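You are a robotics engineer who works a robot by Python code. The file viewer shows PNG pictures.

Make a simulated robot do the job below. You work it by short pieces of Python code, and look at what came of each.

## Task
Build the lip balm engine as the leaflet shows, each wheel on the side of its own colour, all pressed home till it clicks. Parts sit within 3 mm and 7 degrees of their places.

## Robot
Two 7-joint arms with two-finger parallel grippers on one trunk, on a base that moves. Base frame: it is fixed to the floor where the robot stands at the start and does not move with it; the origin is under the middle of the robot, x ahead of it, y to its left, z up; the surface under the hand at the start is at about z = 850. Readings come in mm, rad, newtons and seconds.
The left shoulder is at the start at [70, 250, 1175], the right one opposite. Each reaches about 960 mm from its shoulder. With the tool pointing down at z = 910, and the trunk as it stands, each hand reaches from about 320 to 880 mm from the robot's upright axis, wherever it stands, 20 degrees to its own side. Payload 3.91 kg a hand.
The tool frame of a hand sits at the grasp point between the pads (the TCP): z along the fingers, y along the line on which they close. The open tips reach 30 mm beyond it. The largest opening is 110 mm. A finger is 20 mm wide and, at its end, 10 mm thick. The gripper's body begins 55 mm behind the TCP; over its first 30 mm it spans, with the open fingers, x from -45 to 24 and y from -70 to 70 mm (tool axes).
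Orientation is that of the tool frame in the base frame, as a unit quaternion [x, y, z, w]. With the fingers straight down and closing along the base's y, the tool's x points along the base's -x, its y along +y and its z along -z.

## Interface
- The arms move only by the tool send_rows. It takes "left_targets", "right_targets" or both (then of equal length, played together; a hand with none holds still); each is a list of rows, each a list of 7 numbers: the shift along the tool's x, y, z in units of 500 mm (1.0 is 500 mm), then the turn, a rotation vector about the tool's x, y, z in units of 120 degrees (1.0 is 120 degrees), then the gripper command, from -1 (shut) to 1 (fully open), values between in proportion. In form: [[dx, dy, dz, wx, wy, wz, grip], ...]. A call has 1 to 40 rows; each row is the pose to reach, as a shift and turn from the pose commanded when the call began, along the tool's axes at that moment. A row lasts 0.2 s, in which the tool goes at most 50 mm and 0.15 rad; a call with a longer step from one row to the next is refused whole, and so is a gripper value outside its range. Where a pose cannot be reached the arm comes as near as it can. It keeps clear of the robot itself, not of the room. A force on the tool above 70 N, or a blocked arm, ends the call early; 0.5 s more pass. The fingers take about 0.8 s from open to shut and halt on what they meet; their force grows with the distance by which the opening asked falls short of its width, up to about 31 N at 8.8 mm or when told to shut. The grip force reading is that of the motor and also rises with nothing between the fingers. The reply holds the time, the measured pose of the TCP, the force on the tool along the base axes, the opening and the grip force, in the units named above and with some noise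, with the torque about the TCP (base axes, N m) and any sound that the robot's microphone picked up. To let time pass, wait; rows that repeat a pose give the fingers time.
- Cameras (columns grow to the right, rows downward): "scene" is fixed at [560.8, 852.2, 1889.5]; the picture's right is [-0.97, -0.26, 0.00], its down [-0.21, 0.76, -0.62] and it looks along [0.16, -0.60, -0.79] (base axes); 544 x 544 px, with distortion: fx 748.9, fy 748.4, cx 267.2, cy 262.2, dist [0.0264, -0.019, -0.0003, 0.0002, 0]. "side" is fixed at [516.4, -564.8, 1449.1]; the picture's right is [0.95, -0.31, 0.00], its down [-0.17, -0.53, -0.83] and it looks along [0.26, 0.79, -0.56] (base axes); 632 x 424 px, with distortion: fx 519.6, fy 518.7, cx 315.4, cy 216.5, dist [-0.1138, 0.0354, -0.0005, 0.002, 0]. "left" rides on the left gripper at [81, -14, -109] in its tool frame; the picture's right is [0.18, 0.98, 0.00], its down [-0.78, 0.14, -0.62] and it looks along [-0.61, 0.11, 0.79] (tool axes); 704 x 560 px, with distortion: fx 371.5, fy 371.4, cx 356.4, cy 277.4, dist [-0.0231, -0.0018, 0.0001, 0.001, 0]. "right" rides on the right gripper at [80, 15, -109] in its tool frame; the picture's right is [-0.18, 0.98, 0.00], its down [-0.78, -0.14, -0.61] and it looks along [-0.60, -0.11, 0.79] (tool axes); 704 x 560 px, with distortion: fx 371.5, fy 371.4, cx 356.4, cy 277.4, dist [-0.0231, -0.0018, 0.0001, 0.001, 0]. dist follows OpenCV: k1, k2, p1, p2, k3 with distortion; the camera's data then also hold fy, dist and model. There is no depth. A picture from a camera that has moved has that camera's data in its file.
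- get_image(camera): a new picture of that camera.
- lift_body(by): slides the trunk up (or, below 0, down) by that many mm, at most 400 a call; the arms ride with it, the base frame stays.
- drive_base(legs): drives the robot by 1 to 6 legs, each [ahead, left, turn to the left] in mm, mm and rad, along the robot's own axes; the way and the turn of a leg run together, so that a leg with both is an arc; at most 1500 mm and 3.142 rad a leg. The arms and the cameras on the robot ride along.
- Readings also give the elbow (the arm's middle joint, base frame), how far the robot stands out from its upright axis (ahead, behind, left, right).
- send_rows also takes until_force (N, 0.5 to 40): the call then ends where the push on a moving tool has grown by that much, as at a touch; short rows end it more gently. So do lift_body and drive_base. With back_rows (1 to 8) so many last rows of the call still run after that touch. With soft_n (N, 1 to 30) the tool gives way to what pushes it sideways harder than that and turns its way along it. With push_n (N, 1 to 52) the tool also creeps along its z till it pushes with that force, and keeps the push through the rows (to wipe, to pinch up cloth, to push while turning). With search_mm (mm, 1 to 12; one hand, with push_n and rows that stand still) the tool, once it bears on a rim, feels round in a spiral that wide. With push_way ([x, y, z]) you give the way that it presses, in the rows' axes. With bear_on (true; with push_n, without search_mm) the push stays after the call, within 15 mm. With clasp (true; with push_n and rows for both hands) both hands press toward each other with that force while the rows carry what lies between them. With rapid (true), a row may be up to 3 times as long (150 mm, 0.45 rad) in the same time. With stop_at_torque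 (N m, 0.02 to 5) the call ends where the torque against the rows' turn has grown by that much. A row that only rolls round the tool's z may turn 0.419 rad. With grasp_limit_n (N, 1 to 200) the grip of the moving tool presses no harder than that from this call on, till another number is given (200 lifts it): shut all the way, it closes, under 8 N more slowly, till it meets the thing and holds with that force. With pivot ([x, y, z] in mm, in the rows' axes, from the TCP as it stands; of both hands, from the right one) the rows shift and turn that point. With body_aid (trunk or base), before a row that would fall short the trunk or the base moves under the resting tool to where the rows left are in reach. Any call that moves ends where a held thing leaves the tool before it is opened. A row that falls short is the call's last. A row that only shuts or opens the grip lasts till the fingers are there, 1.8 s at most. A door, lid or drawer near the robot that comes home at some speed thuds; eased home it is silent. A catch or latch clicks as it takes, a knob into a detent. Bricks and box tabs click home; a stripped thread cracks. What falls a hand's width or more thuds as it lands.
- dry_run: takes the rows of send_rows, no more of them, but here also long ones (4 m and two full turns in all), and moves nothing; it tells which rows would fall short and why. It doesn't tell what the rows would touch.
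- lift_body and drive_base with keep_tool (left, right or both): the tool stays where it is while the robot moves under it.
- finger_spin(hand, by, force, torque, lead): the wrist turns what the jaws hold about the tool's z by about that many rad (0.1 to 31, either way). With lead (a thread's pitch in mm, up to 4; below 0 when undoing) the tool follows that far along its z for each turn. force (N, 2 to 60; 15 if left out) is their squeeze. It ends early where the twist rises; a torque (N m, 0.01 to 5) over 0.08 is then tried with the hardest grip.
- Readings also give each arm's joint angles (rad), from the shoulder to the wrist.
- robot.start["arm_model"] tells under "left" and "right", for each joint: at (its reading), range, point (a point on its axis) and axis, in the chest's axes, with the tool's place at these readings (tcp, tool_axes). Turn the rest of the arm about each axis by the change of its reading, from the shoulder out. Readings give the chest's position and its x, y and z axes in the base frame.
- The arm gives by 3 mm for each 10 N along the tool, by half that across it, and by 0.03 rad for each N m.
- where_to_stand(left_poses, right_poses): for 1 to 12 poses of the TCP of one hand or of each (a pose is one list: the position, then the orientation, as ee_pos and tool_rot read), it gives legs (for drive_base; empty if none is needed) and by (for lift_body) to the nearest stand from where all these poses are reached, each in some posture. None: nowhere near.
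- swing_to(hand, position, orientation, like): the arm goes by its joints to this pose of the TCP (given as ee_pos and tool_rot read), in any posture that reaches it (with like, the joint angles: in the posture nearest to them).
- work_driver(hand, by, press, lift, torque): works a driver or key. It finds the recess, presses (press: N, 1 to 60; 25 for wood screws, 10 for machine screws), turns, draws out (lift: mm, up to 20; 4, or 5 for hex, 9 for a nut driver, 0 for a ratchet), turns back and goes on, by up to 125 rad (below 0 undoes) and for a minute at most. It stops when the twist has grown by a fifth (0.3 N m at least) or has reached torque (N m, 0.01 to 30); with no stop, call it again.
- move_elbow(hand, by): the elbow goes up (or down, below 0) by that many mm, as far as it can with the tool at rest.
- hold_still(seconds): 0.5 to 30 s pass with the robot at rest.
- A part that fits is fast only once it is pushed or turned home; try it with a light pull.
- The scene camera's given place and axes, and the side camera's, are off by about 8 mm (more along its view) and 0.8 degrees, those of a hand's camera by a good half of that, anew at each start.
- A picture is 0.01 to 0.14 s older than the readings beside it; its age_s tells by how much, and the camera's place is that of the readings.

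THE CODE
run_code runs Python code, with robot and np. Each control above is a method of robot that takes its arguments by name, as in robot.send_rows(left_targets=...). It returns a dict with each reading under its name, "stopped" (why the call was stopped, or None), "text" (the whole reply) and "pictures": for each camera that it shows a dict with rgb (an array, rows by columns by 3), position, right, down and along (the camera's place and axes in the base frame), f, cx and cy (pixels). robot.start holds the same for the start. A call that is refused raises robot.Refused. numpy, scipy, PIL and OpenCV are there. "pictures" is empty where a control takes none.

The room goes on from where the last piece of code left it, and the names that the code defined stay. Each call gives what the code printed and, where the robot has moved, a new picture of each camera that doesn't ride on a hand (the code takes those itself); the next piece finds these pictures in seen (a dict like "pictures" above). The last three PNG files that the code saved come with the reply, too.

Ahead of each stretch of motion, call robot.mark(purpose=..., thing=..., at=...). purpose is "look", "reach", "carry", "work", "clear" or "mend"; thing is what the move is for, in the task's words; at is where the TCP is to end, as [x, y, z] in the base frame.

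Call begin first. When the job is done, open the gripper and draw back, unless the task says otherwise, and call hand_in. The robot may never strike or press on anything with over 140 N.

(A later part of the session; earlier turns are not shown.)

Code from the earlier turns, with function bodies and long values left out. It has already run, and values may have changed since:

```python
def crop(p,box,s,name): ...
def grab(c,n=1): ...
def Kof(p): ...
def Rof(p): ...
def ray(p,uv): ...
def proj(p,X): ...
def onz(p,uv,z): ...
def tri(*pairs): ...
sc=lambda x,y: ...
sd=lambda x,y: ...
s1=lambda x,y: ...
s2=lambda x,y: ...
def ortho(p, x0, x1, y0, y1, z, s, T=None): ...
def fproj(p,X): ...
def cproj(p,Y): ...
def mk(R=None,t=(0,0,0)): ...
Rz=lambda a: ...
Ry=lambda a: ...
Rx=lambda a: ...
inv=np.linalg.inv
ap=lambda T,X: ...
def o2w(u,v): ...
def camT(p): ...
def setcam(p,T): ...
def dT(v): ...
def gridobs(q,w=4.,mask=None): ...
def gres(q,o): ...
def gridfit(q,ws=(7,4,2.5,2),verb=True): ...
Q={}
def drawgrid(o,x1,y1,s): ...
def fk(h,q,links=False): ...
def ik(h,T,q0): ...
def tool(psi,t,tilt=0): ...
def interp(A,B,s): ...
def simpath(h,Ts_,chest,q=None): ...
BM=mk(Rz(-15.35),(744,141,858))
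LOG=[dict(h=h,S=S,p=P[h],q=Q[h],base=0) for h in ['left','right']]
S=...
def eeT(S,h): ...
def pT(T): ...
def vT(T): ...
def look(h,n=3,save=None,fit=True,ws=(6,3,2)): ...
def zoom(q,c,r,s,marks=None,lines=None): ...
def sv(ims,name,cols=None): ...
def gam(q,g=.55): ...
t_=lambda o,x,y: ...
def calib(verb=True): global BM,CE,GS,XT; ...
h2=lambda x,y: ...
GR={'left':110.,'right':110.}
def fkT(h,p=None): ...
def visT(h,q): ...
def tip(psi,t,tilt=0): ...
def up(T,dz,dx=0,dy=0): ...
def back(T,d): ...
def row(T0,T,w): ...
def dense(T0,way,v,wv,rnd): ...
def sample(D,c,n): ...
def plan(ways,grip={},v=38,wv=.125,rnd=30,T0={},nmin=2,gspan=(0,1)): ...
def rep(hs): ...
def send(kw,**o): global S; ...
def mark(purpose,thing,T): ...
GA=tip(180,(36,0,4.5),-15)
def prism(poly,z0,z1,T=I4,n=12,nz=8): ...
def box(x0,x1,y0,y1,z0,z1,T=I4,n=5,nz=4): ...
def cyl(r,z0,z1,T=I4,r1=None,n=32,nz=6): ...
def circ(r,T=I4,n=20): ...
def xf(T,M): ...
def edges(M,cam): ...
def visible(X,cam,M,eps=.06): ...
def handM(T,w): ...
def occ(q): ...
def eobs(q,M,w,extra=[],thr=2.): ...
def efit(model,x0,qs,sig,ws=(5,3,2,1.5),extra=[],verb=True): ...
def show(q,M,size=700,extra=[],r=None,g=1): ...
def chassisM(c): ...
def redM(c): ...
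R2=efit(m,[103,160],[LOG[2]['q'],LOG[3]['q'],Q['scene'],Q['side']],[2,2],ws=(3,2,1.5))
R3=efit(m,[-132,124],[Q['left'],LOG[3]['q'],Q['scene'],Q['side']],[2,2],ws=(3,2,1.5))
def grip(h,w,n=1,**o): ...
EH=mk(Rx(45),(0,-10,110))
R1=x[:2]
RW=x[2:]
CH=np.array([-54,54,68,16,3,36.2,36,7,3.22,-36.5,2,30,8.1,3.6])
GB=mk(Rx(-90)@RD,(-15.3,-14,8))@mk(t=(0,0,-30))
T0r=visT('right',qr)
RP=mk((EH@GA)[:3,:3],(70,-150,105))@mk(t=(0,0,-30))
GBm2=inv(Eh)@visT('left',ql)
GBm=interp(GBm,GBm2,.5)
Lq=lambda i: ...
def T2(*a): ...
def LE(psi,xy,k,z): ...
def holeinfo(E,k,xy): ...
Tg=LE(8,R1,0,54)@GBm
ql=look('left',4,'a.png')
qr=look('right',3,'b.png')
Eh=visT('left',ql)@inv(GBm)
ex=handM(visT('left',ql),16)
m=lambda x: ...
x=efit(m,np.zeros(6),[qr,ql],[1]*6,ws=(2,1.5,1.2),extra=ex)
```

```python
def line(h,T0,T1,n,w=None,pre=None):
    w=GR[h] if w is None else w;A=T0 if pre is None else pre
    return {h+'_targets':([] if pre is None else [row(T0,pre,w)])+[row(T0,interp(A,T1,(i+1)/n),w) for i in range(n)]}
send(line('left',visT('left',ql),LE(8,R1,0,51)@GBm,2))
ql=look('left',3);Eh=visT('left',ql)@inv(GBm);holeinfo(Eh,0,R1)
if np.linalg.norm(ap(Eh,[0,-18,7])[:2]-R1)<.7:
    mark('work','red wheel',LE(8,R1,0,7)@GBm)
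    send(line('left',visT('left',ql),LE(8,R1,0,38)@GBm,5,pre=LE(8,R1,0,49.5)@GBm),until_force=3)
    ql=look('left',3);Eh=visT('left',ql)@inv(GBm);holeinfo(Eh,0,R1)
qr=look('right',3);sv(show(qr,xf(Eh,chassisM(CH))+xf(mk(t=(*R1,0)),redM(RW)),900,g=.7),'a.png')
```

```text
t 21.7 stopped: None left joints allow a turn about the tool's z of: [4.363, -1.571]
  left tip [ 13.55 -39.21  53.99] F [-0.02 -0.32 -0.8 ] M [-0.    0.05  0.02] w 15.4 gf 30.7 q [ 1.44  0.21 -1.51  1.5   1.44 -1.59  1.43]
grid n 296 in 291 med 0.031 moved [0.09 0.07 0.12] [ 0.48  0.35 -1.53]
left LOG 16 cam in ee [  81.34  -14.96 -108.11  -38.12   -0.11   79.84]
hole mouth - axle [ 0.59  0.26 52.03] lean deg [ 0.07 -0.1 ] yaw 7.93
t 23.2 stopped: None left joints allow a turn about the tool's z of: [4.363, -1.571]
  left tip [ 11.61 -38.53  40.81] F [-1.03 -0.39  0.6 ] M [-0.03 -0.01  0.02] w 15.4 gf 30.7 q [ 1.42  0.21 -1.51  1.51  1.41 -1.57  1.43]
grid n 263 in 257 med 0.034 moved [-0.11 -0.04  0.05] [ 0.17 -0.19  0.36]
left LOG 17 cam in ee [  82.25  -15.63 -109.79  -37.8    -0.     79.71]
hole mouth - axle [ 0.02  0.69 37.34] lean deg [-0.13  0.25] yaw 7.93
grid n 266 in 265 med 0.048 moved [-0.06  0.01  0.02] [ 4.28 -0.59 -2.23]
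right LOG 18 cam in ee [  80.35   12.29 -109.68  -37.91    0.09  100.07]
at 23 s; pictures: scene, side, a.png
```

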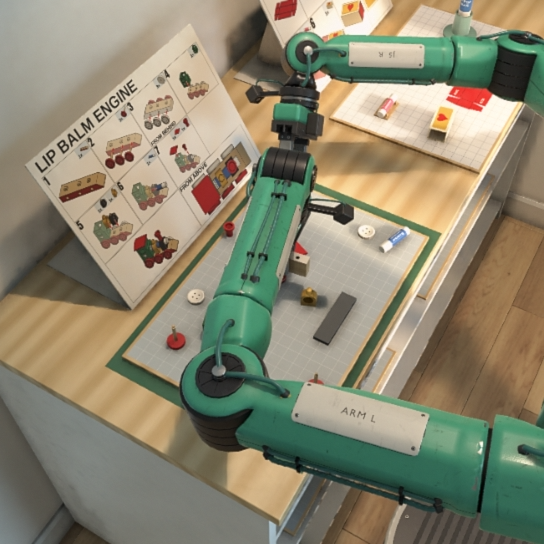

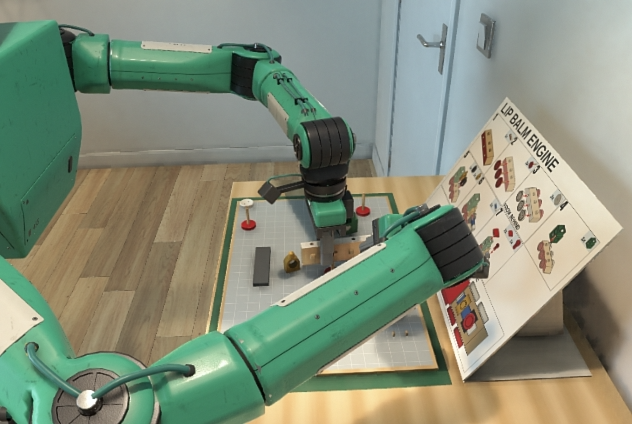

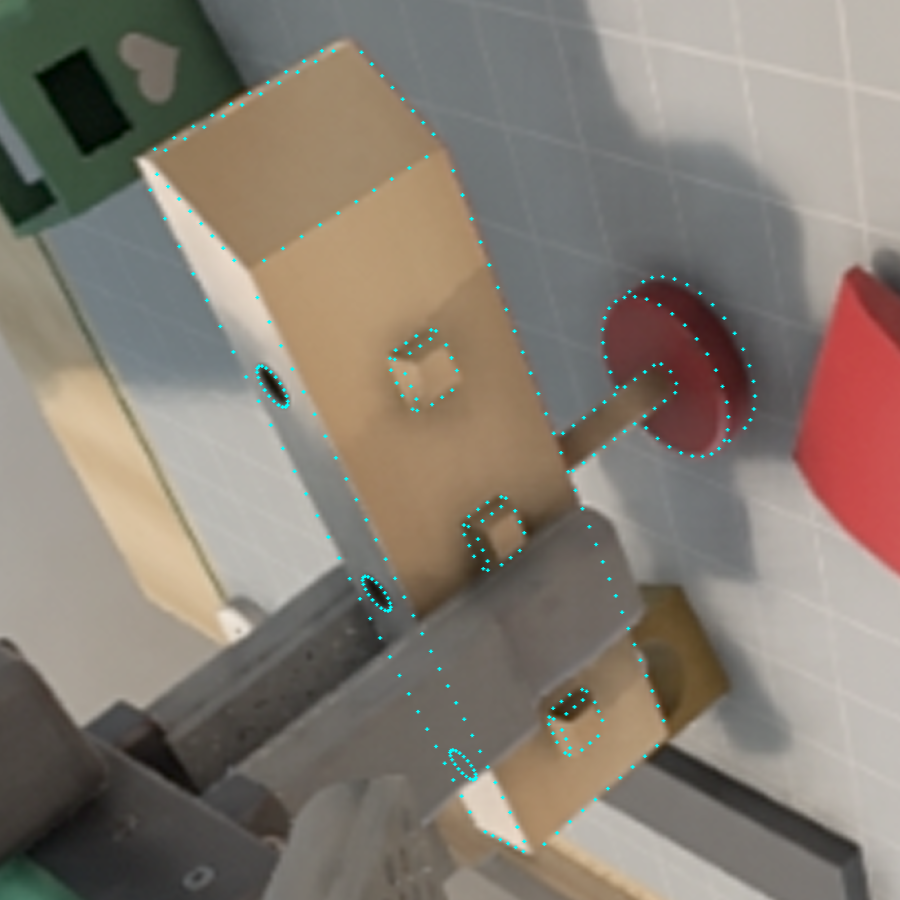

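```python
T0=visT('left',ql)
send(line('left',T0,up(T0,-37),12),until_force=12)
ql=look('left',3,'a.png');Eh=visT('left',ql)@inv(GBm);holeinfo(Eh,0,R1)
qr=look('right',3)
ex=handM(visT('left',ql),16);x=efit(m,np.zeros(6),[qr,ql],[1]*6,ws=(3,2,1.5,1.2),extra=ex);holeinfo(Eh@dT(x),0,R1)
```

```text
t 26.5 stopped: stopped in row 12 (left hand): the force on the tool changed by as much as was asked; the commanded pose now lies on the row's line, as far along as the tool got left joints allow a turn about the tool's z of: [4.363, -1.571] stopped in row 12 (left hand): the force on the tool changed by as much as was asked; the commanded pose now lies on the row's line, as far along as the tool got
  left tip [ 14.28 -39.01  11.37] F [-0.69  0.64  2.9 ] M [ 0.05 -0.01  0.04] w 15.4 gf 30.9 q [ 1.39  0.21 -1.55  1.49  1.38 -1.52  1.42]
grid n 212 in 198 med 0.035 moved [-0.08  0.    0.07] [ 0.   -1.63 -0.75]
left LOG 19 cam in ee [  80.14  -14.66 -109.84  -37.87    0.11   79.85]
hole mouth - axle [ 0.94 -0.42  7.94] lean deg [-0.5   0.25] yaw 7.92
grid n 276 in 273 med 0.045 moved [-0.06  0.01  0.01] [ 4.3  -0.58 -2.24]
right LOG 20 cam in ee [  80.22   12.31 -109.73  -37.86    0.07  100.16]
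fit [ 0.11  0.04 -0.06  0.04 -0.14 -0.05] n [211, 117] med 0.18
hole mouth - axle [ 0.95 -0.33  7.78] lean deg [-0.42  0.15] yaw 7.96
at 26 s; pictures: scene, side, a.png
```

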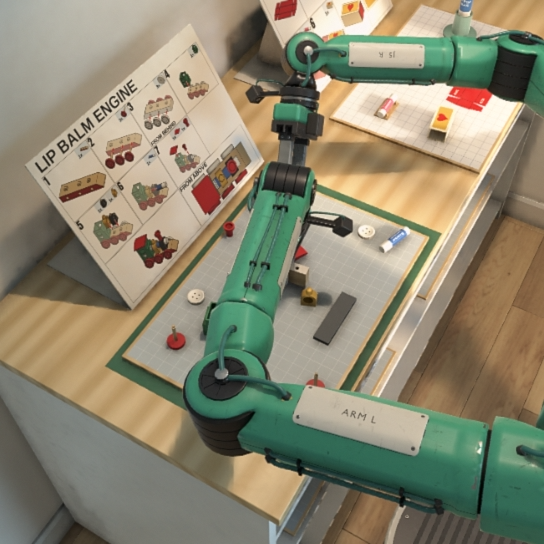

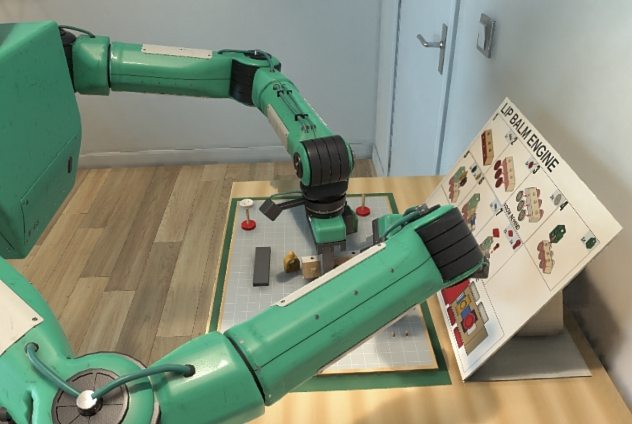

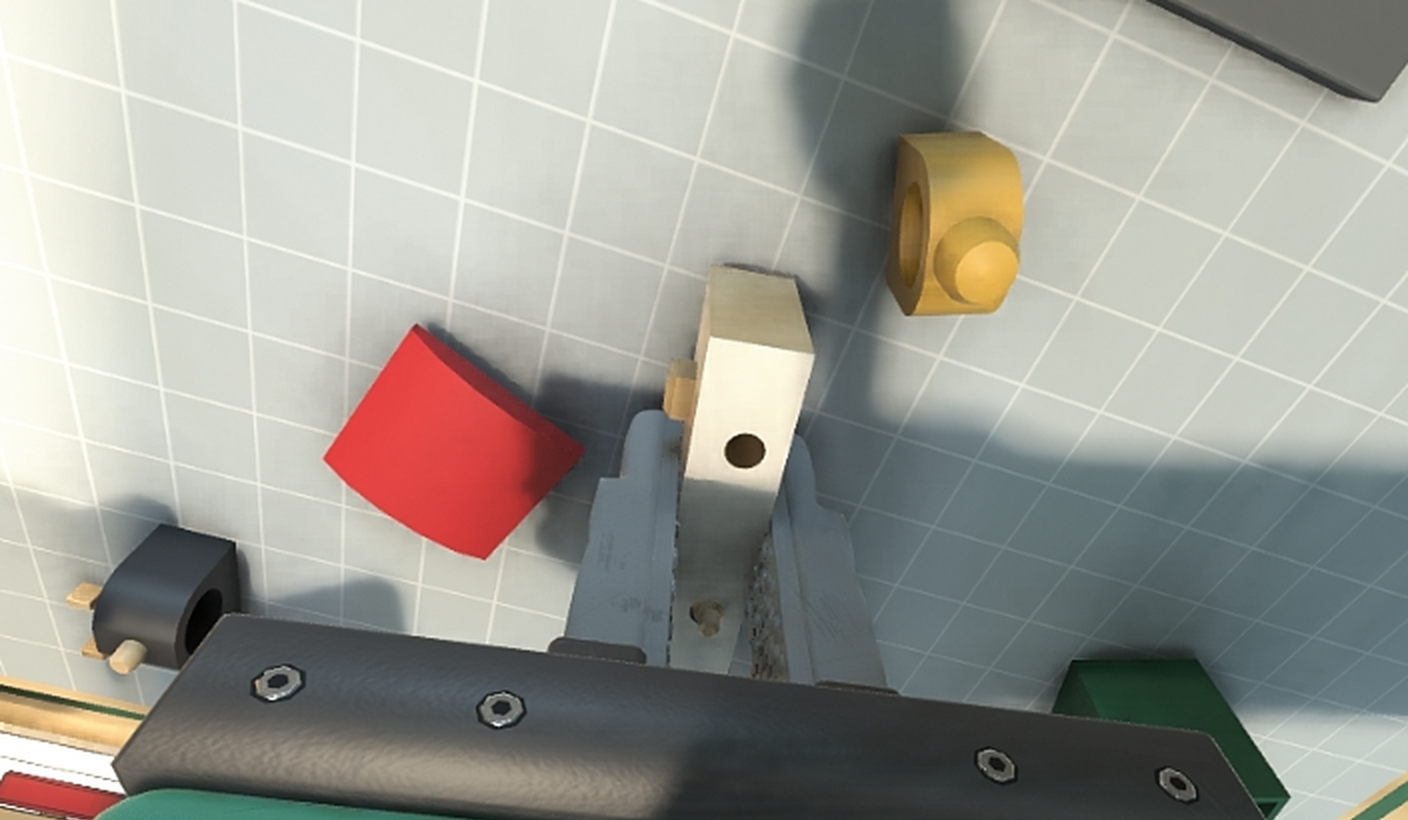

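```python
print(S['text']);print(S.keys())
sv([zoom(gam(ql,.7),(353,308),30,12),zoom(gam(qr,.6),(335,135),60,6)],'a.png')
```

```text
t: 26.5
left_ee_pos: [742.0, 100.7, 896.9]
left_tool_rot: [0.064, 0.998, -0.006, 0.007]
left_ft_force: [-0.5, 0.8, 2.9]
left_wrist_torque: [0.05, -0.02, 0.04]
left_width: 15.4
left_grasp_force: 30.9
left_joint angles: [1.393, 0.209, -1.552, 1.492, 1.382, -1.525, 1.424]
left_elbow: [713.9, 475.5, 1105.2]
right_ee_pos: [768.0, -41.6, 982.6]
right_tool_rot: [0.915, -0.072, -0.07, -0.39]
right_ft_force: [0.1, -0.8, 0.4]
right_wrist_torque: [0.0, -0.01, -0.02]
right_width: 54.9
right_grasp_force: 0.1
right_joint angles: [1.274, 0.675, -1.216, 1.323, -1.045, 1.477, 0.48]
right_elbow: [421.3, -277.0, 1085.6]
left joints allow a turn about the tool's z of: [4.363, -1.571]
trunk travel left (down, up): [-609.0, 331.0]
robot x, y, heading: [186.6, 295.7, -0.267]
stands out: [790.0, 290.0, 378.0, 569.0]
chest position: [188.0, 292.2, 1174.5]
chest axes: [[0.9635, -0.2676, -0.0043], [0.2676, 0.9635, 0.0009], [0.0039, -0.0021, 1.0]]
stopped in row 12 (left hand): the force on the tool changed by as much as was asked; the commanded pose now lies on the row's line, as far along as the tool got
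dict_keys(['stopped', 'text', 't', 'left_ee_pos', 'left_tool_rot', 'left_ft_force', 'left_wrist_torque', 'left_width', 'left_grasp_force', 'left_joint angles', 'left_elbow', 'right_ee_pos', 'right_tool_rot', 'right_ft_force', 'right_wrist_torque', 'right_width', 'right_grasp_force', 'right_joint angles', 'right_elbow', "left joints allow a turn about the tool's z of", 'trunk travel left (down, up)', 'robot x, y, heading', 'stands out', 'chest position', 'chest axes', 'stopped in row 12 (left hand)', 'pictures'])
at 26 s; pictures: a.png
```

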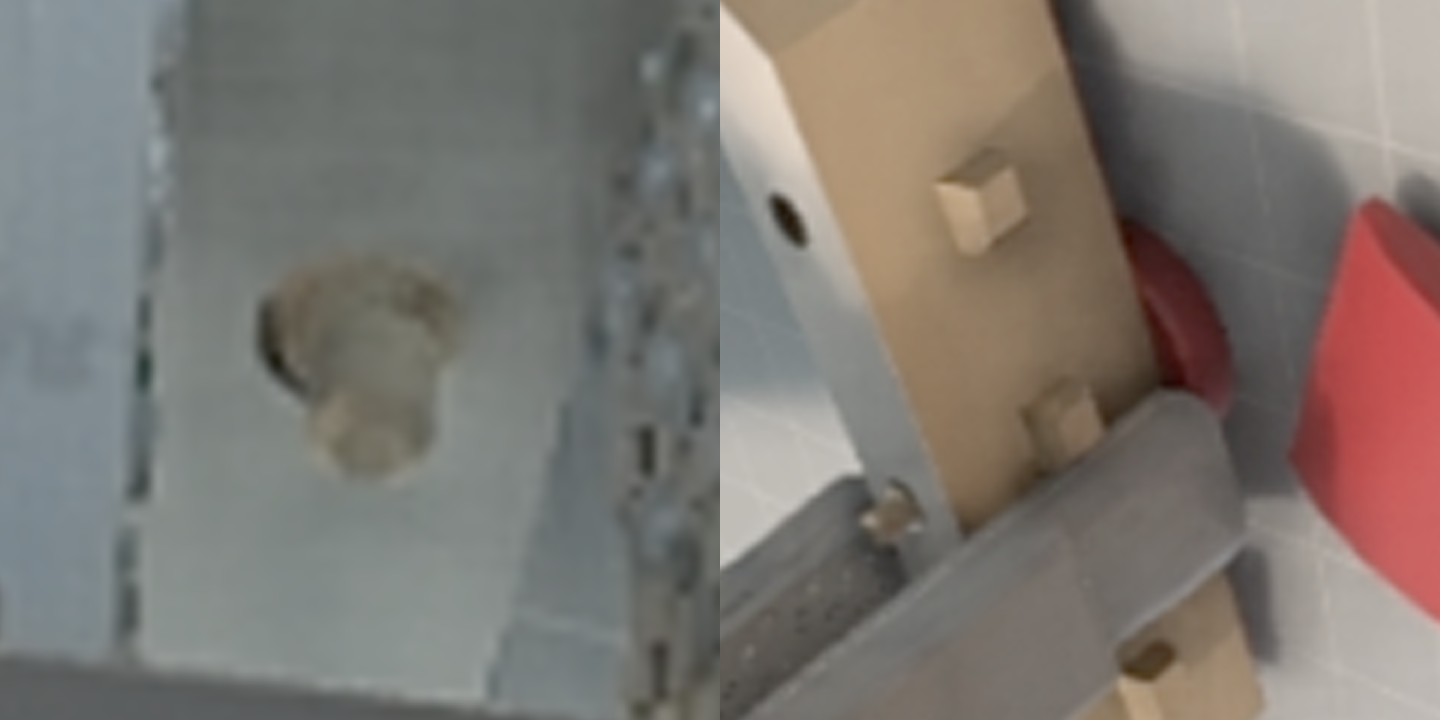

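```python
def rep(hs):
    print('t',S['t'],*['| '+l for l in S['text'].split('\n') if not l.startswith(('t:','left_ee','right_ee','left_tool','right_tool','left_ft','right_ft','left_wri','right_wri','left_wid','right_wid','left_gra','right_gra','left_joi','right_joi','left_elb','right_elb','left joints','right joints','trunk','robot x','stands','chest'))])
    for h in hs: print(' ',h,'tip',ap(fkT(h),[0,0,30]),'F',np.array(S[h+'_ft_force'])@BM[:3,:3],'M',np.array(S[h+'_wrist_torque'])@BM[:3,:3],'w',S[h+'_width'],'gf',S[h+'_grasp_force'],'q',np.array(S[h+'_joint angles']))
T0=visT('left',ql)
send(line('left',T0,up(T0,-10),7),until_force=22)
ql=look('left',3);Eh=visT('left',ql)@inv(GBm);holeinfo(Eh,0,R1)
qr=look('right',3)
ex=handM(visT('left',ql),16);x=efit(m,np.zeros(6),[qr,ql],[1]*6,ws=(3,2,1.5,1.2),extra=ex);holeinfo(Eh@dT(x),0,R1)
sv([zoom(gam(ql,.7),(353,308),30,12),zoom(gam(qr,.6),(335,135),60,6)],'a.png')
```

```text
t 28.1
  left tip [ 14.53 -38.32  10.03] F [ 0.65  1.42 19.9 ] M [ 0.17 -0.18  0.03] w 15.4 gf 31.2 q [ 1.39  0.21 -1.55  1.49  1.38 -1.52  1.42]
grid n 210 in 196 med 0.035 moved [0.05 0.01 0.1 ] [-0.16 -1.37 -2.13]
left LOG 21 cam in ee [  80.76  -13.76 -109.71  -37.93    0.03   79.8 ]
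hole mouth - axle [ 0.32 -0.15  7.66] lean deg [-0.59  0.41] yaw 7.95
grid n 282 in 279 med 0.042 moved [ 0.09  0.15 -0.1 ] [ 4.67 -0.11 -2.82]
right LOG 22 cam in ee [  80.39   12.44 -109.04  -37.99    0.05  100.31]
fit [ 0.02  0.2  -0.17 -0.04 -0.22 -0.15] n [208, 119] med 0.16
hole mouth - axle [ 0.23 -0.    7.43] lean deg [-0.42  0.41] yaw 8.15
at 28 s; pictures: scene, side, a.png
```

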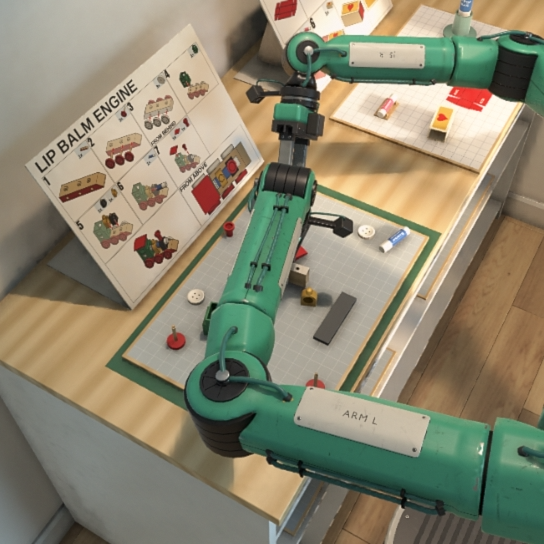

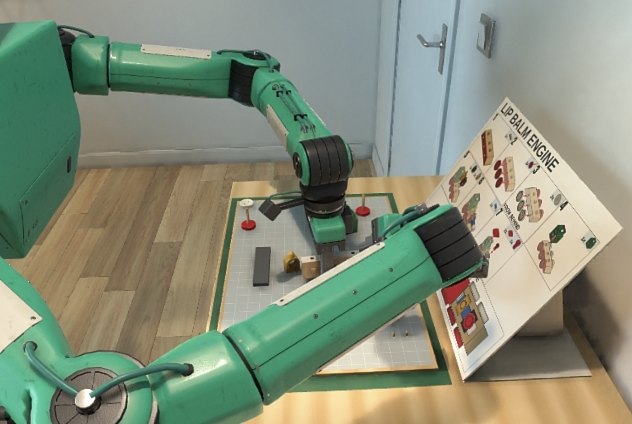

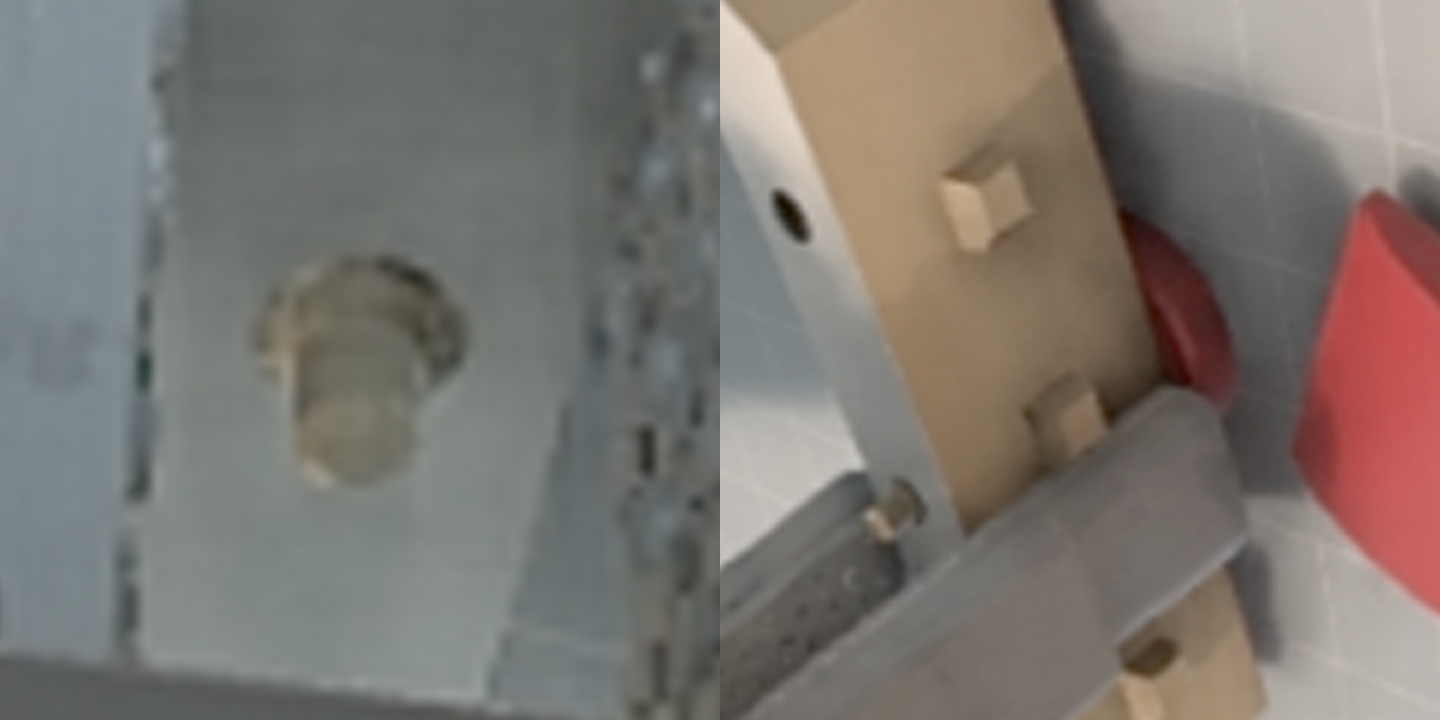

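```python
print(S['text'])
T0=visT('left',ql)
send(line('left',T0,up(T0,22),4))
ql=look('left',3);Eh=visT('left',ql)@inv(GBm);holeinfo(Eh,0,R1)
qr=look('right',3)
def redE(k,z=7.4): return xf(mk(Rx(-90),(36*k,-18-z,7)),redM(RW))
sv([zoom(gam(ql,.7),(353,308),30,12),show(qr,xf(Eh,chassisM(CH)+redE(0)),720,g=.7)],'a.png')
```

```text
t: 28.1
left_ee_pos: [742.7, 100.5, 895.6]
left_tool_rot: [0.064, 0.998, -0.007, 0.008]
left_ft_force: [1.0, 1.2, 19.9]
left_wrist_torque: [0.12, -0.22, 0.03]
left_width: 15.4
left_grasp_force: 31.2
left_joint angles: [1.388, 0.211, -1.55, 1.491, 1.379, -1.524, 1.422]
left_elbow: [709.1, 475.1, 1101.1]
right_ee_pos: [767.3, -40.8, 983.4]
right_tool_rot: [0.915, -0.072, -0.07, -0.39]
right_ft_force: [-0.5, -0.3, 0.2]
right_wrist_torque: [0.02, -0.01, 0.03]
right_width: 54.9
right_grasp_force: 0.0
right_joint angles: [1.274, 0.675, -1.218, 1.319, -1.045, 1.477, 0.478]
right_elbow: [421.3, -277.0, 1085.6]
left joints allow a turn about the tool's z of: [4.363, -1.571]
trunk travel left (down, up): [-609.0, 331.0]
robot x, y, heading: [186.6, 295.7, -0.267]
stands out: [789.0, 290.0, 379.0, 569.0]
chest position: [185.8, 292.7, 1174.9]
chest axes: [[0.9635, -0.2675, -0.0027], [0.2676, 0.9635, 0.0008], [0.0024, -0.0015, 1.0]]
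t 29.2
  left tip [ 12.72 -38.97  21.4 ] F [ 0.   0.  -0.4] M [0.03 0.02 0.  ] w 15.4 gf 31.3 q [ 1.4   0.21 -1.53  1.5   1.4  -1.55  1.42]
grid n 233 in 217 med 0.036 moved [-0.07 -0.01  0.07] [ 0.22 -0.56 -1.47]
left LOG 23 cam in ee [  80.06  -15.1  -108.01  -37.9     0.02   79.64]
hole mouth - axle [-0.36 -0.1  19.04] lean deg [0.02 0.46] yaw 7.9
grid n 271 in 267 med 0.043 moved [-0.1   0.03 -0.11] [ 3.44 -0.4  -1.83]
right LOG 24 cam in ee [  81.39   13.26 -109.2   -37.84    0.14  100.16]
at 29 s; pictures: scene, side, a.png
```

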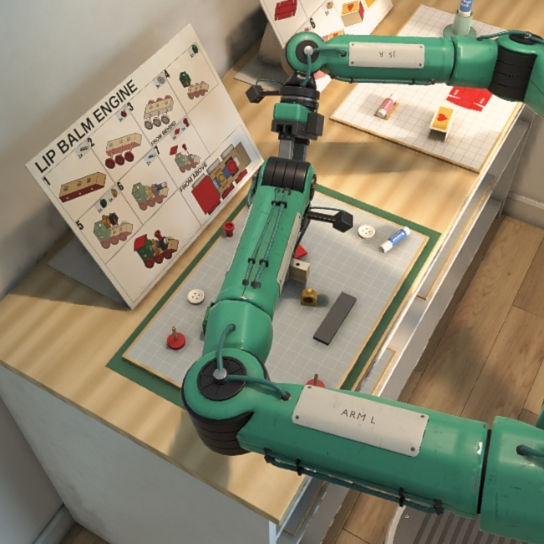

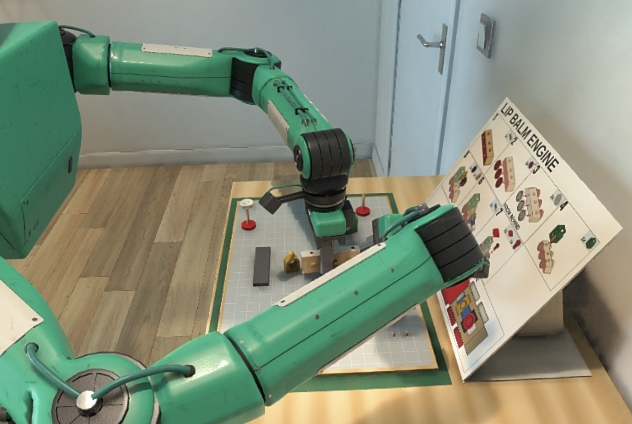

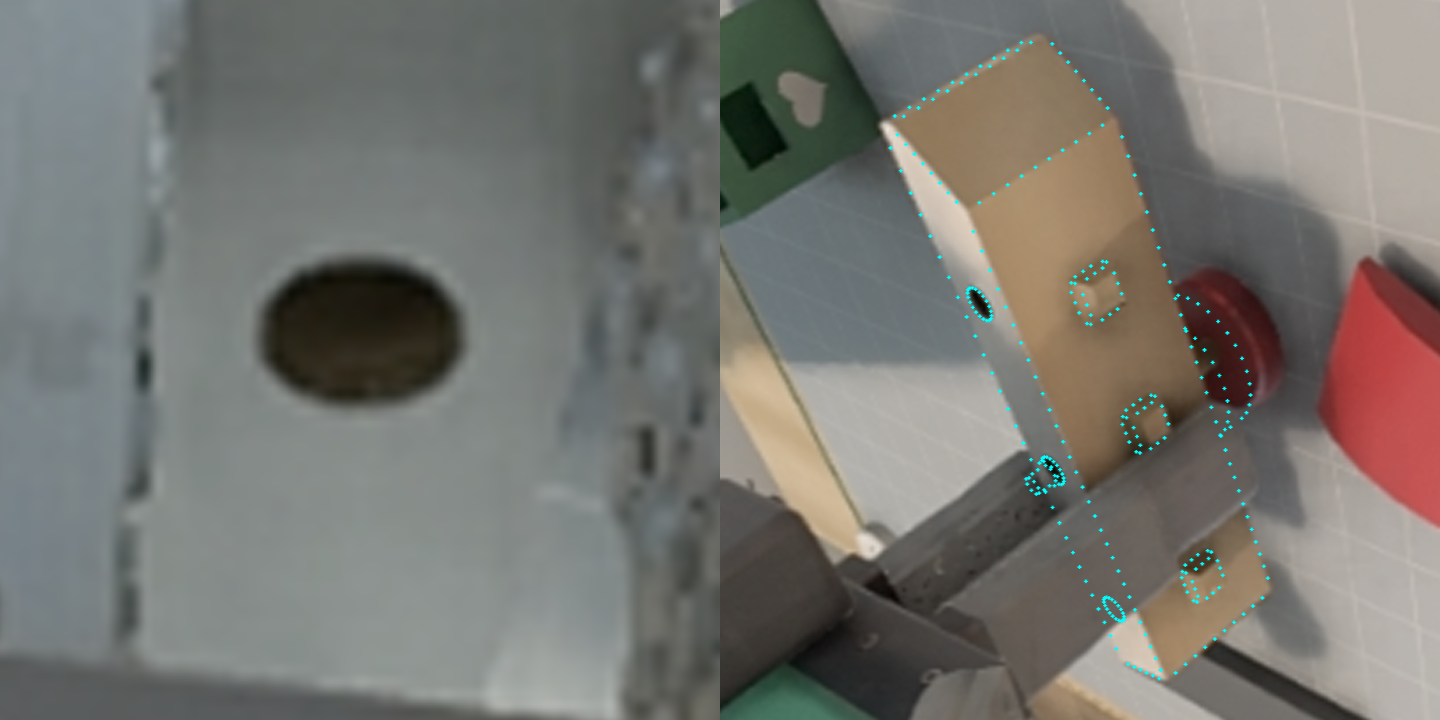

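```python
T0=visT('left',ql);Tg=LE(8,R1,0,7.5)@GBm
kw=line('left',T0,Tg,3);kw['left_targets']+=[row(T0,up(Tg,-d),0) for d in np.arange(2,21,2)]
send(kw,until_force=38)
ql=look('left',3);Eh=visT('left',ql)@inv(GBm);holeinfo(Eh,0,R1)
qr=look('right',3)
ex=handM(visT('left',ql),16);x=efit(m,np.zeros(6),[qr,ql],[1]*6,ws=(3,2,1.5,1.2),extra=ex);holeinfo(Eh@dT(x),0,R1)
sv([zoom(gam(ql,.7),(353,308),30,12),zoom(gam(qr,.6),(335,135),60,6)],'a.png')
```

```text
t 32.5 | stopped in row 13 (left hand): the force on the tool changed by as much as was asked; the commanded pose now lies on the row's line, as far along as the tool got
  left tip [ 14.36 -38.58  10.73] F [ 2.55 -0.96  2.9 ] M [-0.01 -0.04  0.02] w 15.4 gf 30.5 q [ 1.38  0.2  -1.54  1.48  1.37 -1.54  1.42]
grid n 203 in 192 med 0.033 moved [-0.02  0.06  0.03] [-0.7  -1.05 -0.4 ]
left LOG 25 cam in ee [  83.38  -13.21 -109.82  -37.88   -0.07   79.77]
hole mouth - axle [ 1.68 -0.32  7.26] lean deg [-0.25 -0.23] yaw 7.95
grid n 265 in 262 med 0.044 moved [-0.1   0.03 -0.11] [ 3.42 -0.42 -1.81]
right LOG 26 cam in ee [  81.04   13.1  -109.39  -37.83    0.14  100.16]
fit [-0.05  0.24  0.3  -0.08  0.7  -0.11] n [211, 116] med 0.18
hole mouth - axle [ 1.71 -0.23  7.97] lean deg [-0.56 -0.23] yaw 8.19
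at 33 s; pictures: scene, side, a.png
```

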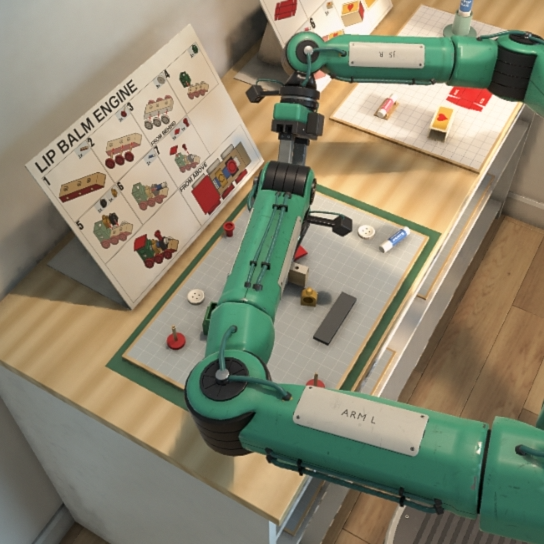

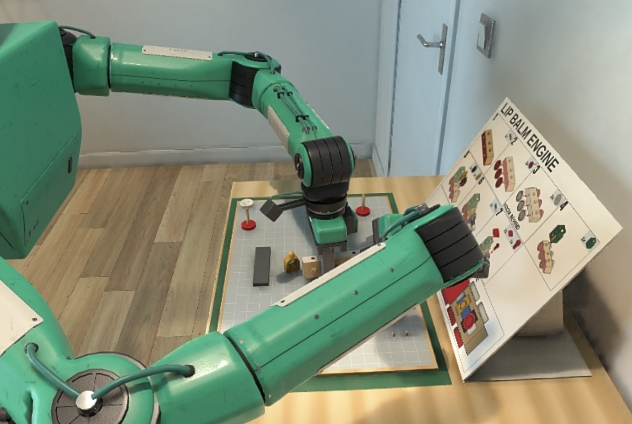

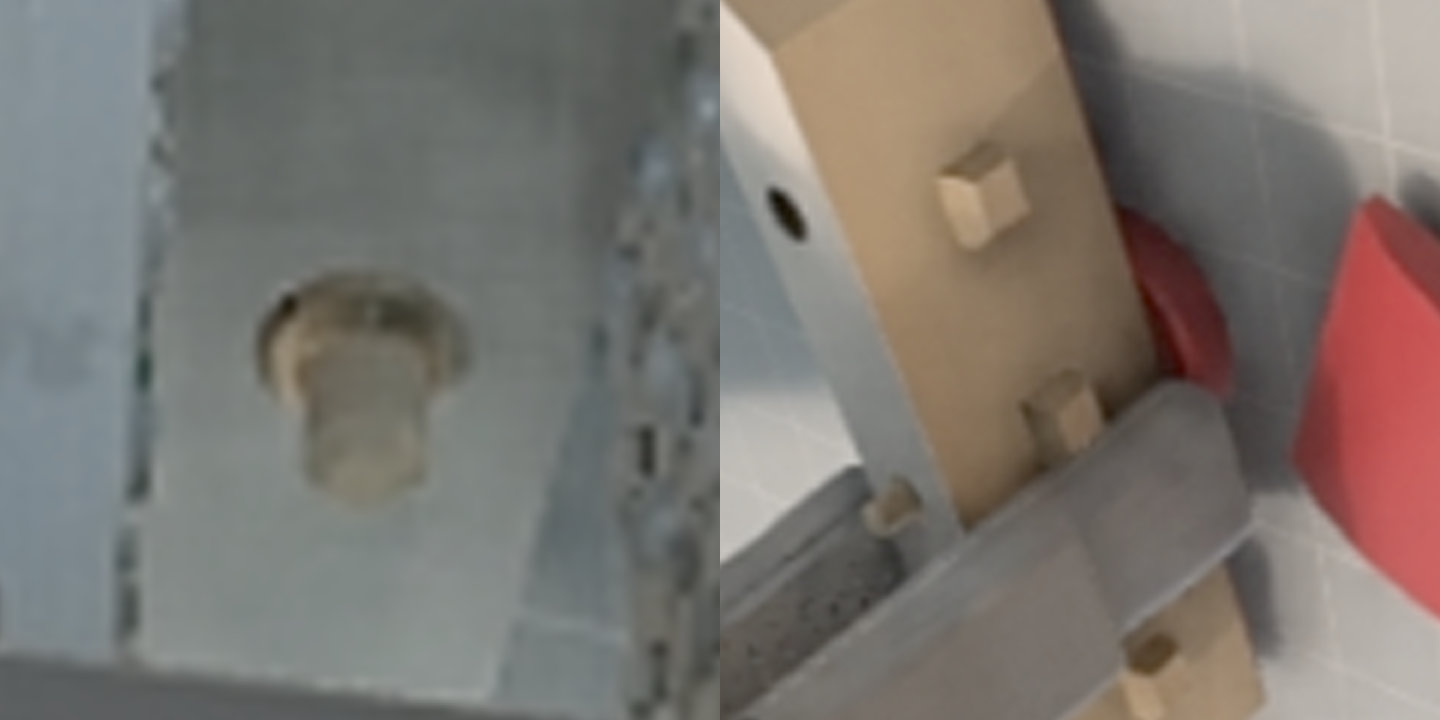

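```python
Eh=Eh@dT(x);GBm=inv(Eh)@visT('left',ql)
T0=visT('left',ql)
mark('work','red wheel',up(T0,54))
send(plan({'left':[up(T0,54)]},v=9,T0={'left':T0}))
ql=look('left',3);Eh=visT('left',ql)@inv(GBm);holeinfo(Eh,0,R1)
qr=look('right',3,'a.png')
ex=handM(visT('left',ql),16);x=efit(m,np.zeros(6),[qr,ql],[1]*6,ws=(3,2,1.5,1.2),extra=ex);holeinfo(Eh@dT(x),0,R1)
Eh=Eh@dT(x);GBm=inv(Eh)@visT('left',ql)
```

```text
t 34.7
  left tip [ 13.55 -38.6   62.56] F [ 0.46  0.23 -0.4 ] M [-0.01 -0.    0.01] w 15.4 gf 30.8 q [ 1.44  0.21 -1.48  1.51  1.43 -1.62  1.43]
grid n 315 in 310 med 0.031 moved [-0.01  0.06  0.1 ] [ 0.63 -0.89 -2.1 ]
left LOG 27 cam in ee [  78.63  -15.9  -107.9   -37.88   -0.06   79.74]
hole mouth - axle [-0.44  0.76 61.18] lean deg [-0.41 -0.26] yaw 8.16
grid n 264 in 262 med 0.045 moved [-0.1   0.03 -0.11] [ 3.45 -0.38 -1.81]
right LOG 28 cam in ee [  81.39   13.26 -109.2   -37.86    0.15  100.18]
fit [-0.07 -0.11  0.02  0.07 -0.01  0.07] n [196, 118] med 0.18
hole mouth - axle [-0.36  0.68 61.18] lean deg [-0.44 -0.19] yaw 8.05
at 35 s; pictures: scene, side, a.png
```

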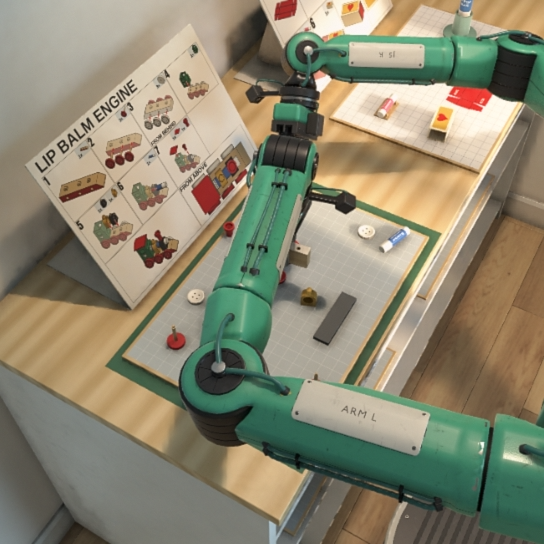

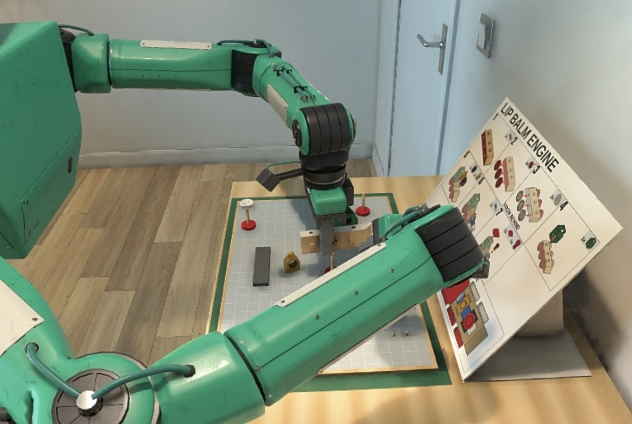

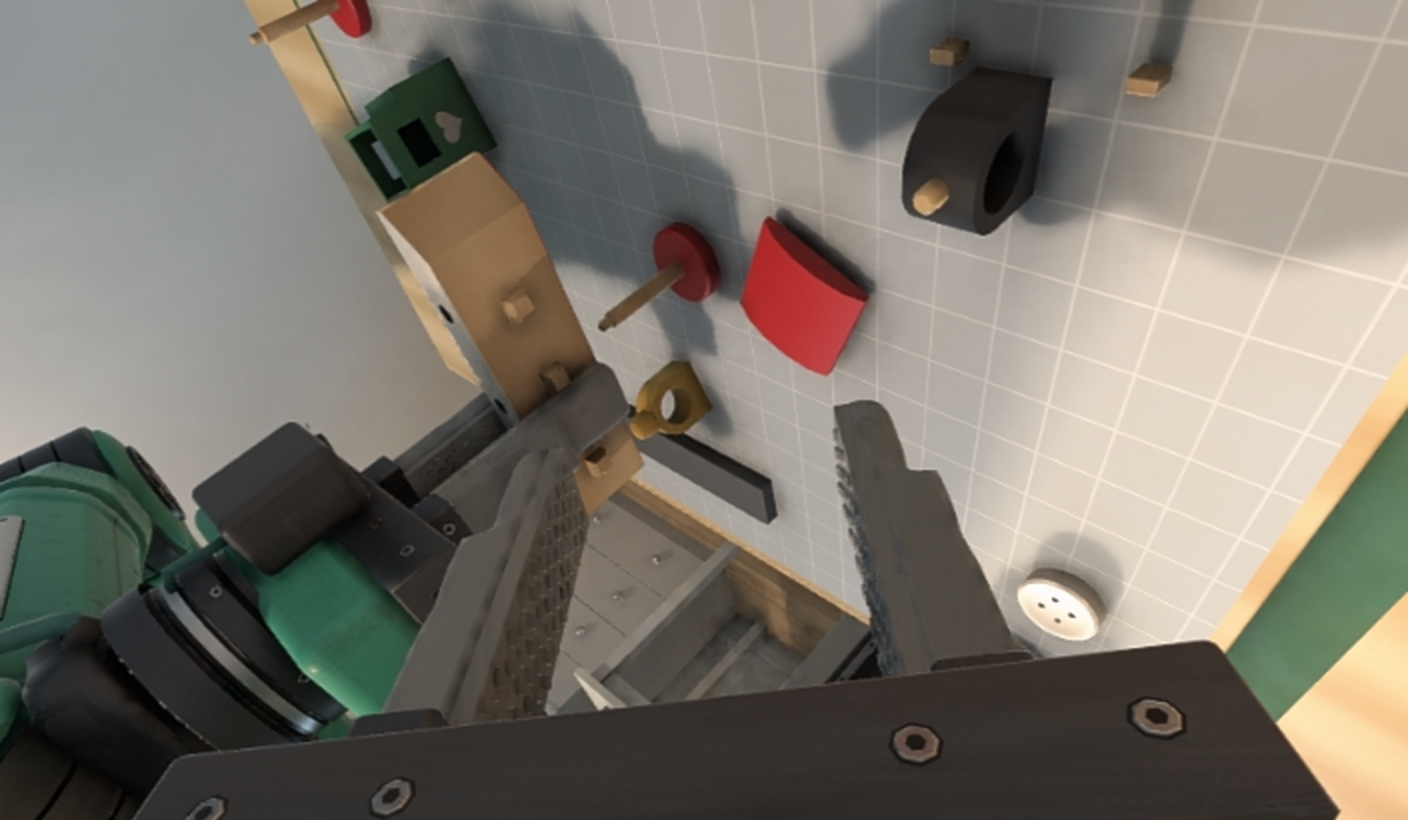

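```python
def redM(c):
    R,t,ra,la,rt,lt=c
    return [cyl(R,1,t-1,nz=1),cyl(R-.01,t-1,t,r1=R-1,nz=0,n=24),cyl(ra,t,la,n=8,nz=14),cyl(rt,la,lt,n=8,nz=2)]
mm=lambda x:xf(mk(t=(x[0],x[1],0)),redM(x[2:]))
qs=[Lq(i) for i in(4,6,7,8,13)]
x=efit(mm,np.r_[R1,15,8,RW[2:]],qs,[1,1,.5,.5,.1,.3,.1,.5],ws=(1.5,1,1));RW=x[2:]
def fitred(xy,qs,ws=(3,2,1.2),extra=[]): return efit(lambda x:xf(mk(t=(x[0],x[1],0)),redM(RW)),xy,qs,[2,2],ws=ws,extra=extra)
R1=fitred(R1,[qr])
R2=fitred(R2,[Lq(2),Lq(3),Lq(13),Q['scene']]);R3=fitred(R3,[Lq(0),Lq(13),Q['scene'],Q['side']])
LP=LE(8,(20,345),0,95)@GBm
G2=tip(-172,(*R2,1.5))
kw=plan({'left':[up(visT('left',ql),22,0,40),LP],'right':[up(G2,66)]},{'right':44},T0={'left':visT('left',ql),'right':visT('right',qr)})
print(len(kw['left_targets']),robot.dry_run(**kw)['text'])
k2=plan({'left':[LP,LP],'right':[up(G2,66),G2,up(G2,66),tip(-172,(*R3,60)),tip(-172,(*R3,1.5))]},{'right':44},rnd=0)
k2['left_targets']=[k2['left_targets'][-1]]*len(k2['right_targets']);print(robot.dry_run(**k2)['text'])
chest=inv(BM)@mk(np.array(S['chest axes']).T,S['chest position'])
simpath('right',[('r2',G2),('r3',tip(-172,(*R3,1.5))),('row',tip(-172,(62,-30,1.5)))],chest,np.array(S['right_joint angles']))
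```

```text
fit [ 26.05 -35.67  14.97   7.89   2.91  44.53   1.95  49.21] n [137, 132, 143, 125, 129] med 0.14
fit [ 26.38 -35.16] n [132] med 0.15
fit [102.75 161.05] n [145, 142, 72, 143] med 0.18
fit [-132.64  124.62] n [145, 103, 139, 136] med 0.21
12 every row is in reach
every row is in reach
right r2 [ 1.45 -0.27 -1.65  0.66 -1.61  1.45  0.8 ] 0.0 elbow [-130. -123.  267.]
right r3 [ 1.46  0.03 -1.7   1.7  -1.7   1.45  1.55] 0.0 elbow [-110. -242.  267.]
right row [ 1.48  0.29 -1.68  1.39 -1.64  1.42  0.96] 0.0 elbow [-120. -348.  277.]
at 35 s; pictures: scene, side
```

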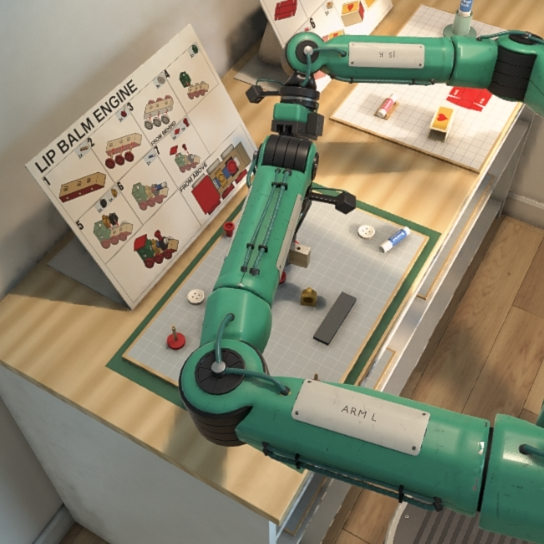

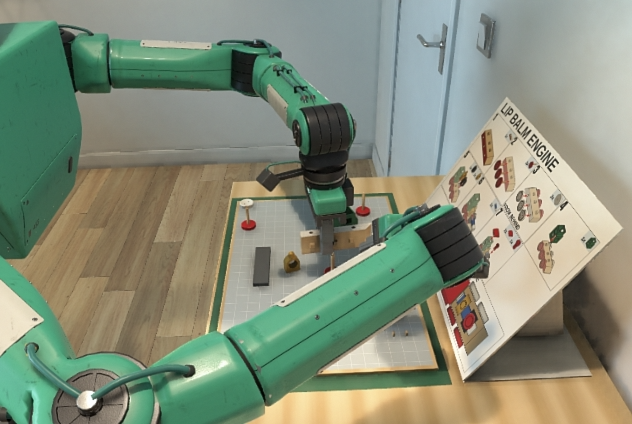

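```python
mark('reach','red wheel',G2)
send(kw)
qr=look('right',3,'a.png');ql=look('left',3,'b.png')
R2=fitred(R2,[qr,ql]);print(pT(visT('right',qr)))
```

```text
t 38.3
  left tip [  5.43 341.45  94.64] F [ 0.79  0.53 -0.4 ] M [-0.02  0.01 -0.02] w 15.4 gf 31.2 q [ 1.45  1.02 -1.41  1.78  1.52 -1.63  0.9 ]
  right tip [101.02 166.22  67.83] F [ 0.2  -0.36 -0.1 ] M [ 0.   -0.01 -0.01] w 44.4 gf 0.0 q [ 1.54 -0.24 -1.62  0.76 -1.56  1.52  0.86]
grid n 227 in 219 med 0.073 moved [ 0.01  0.11 -0.09] [ 2.28 -0.68 -0.35]
right LOG 29 cam in ee [  81.02   14.56 -109.6   -37.97    0.    100.37]
grid n 73 in 73 med 0.028 moved [-0.02  0.14  0.05] [-0.01  0.14 -1.53]
left LOG 30 cam in ee [  81.84  -15.38 -109.32  -37.86   -0.02   79.72]
fit [102.85 161.02] n [137, 140] med 0.15
[ 101.69  163.63   97.67 -179.95    0.01    7.83]
at 38 s; pictures: scene, side, a.png, b.png
```

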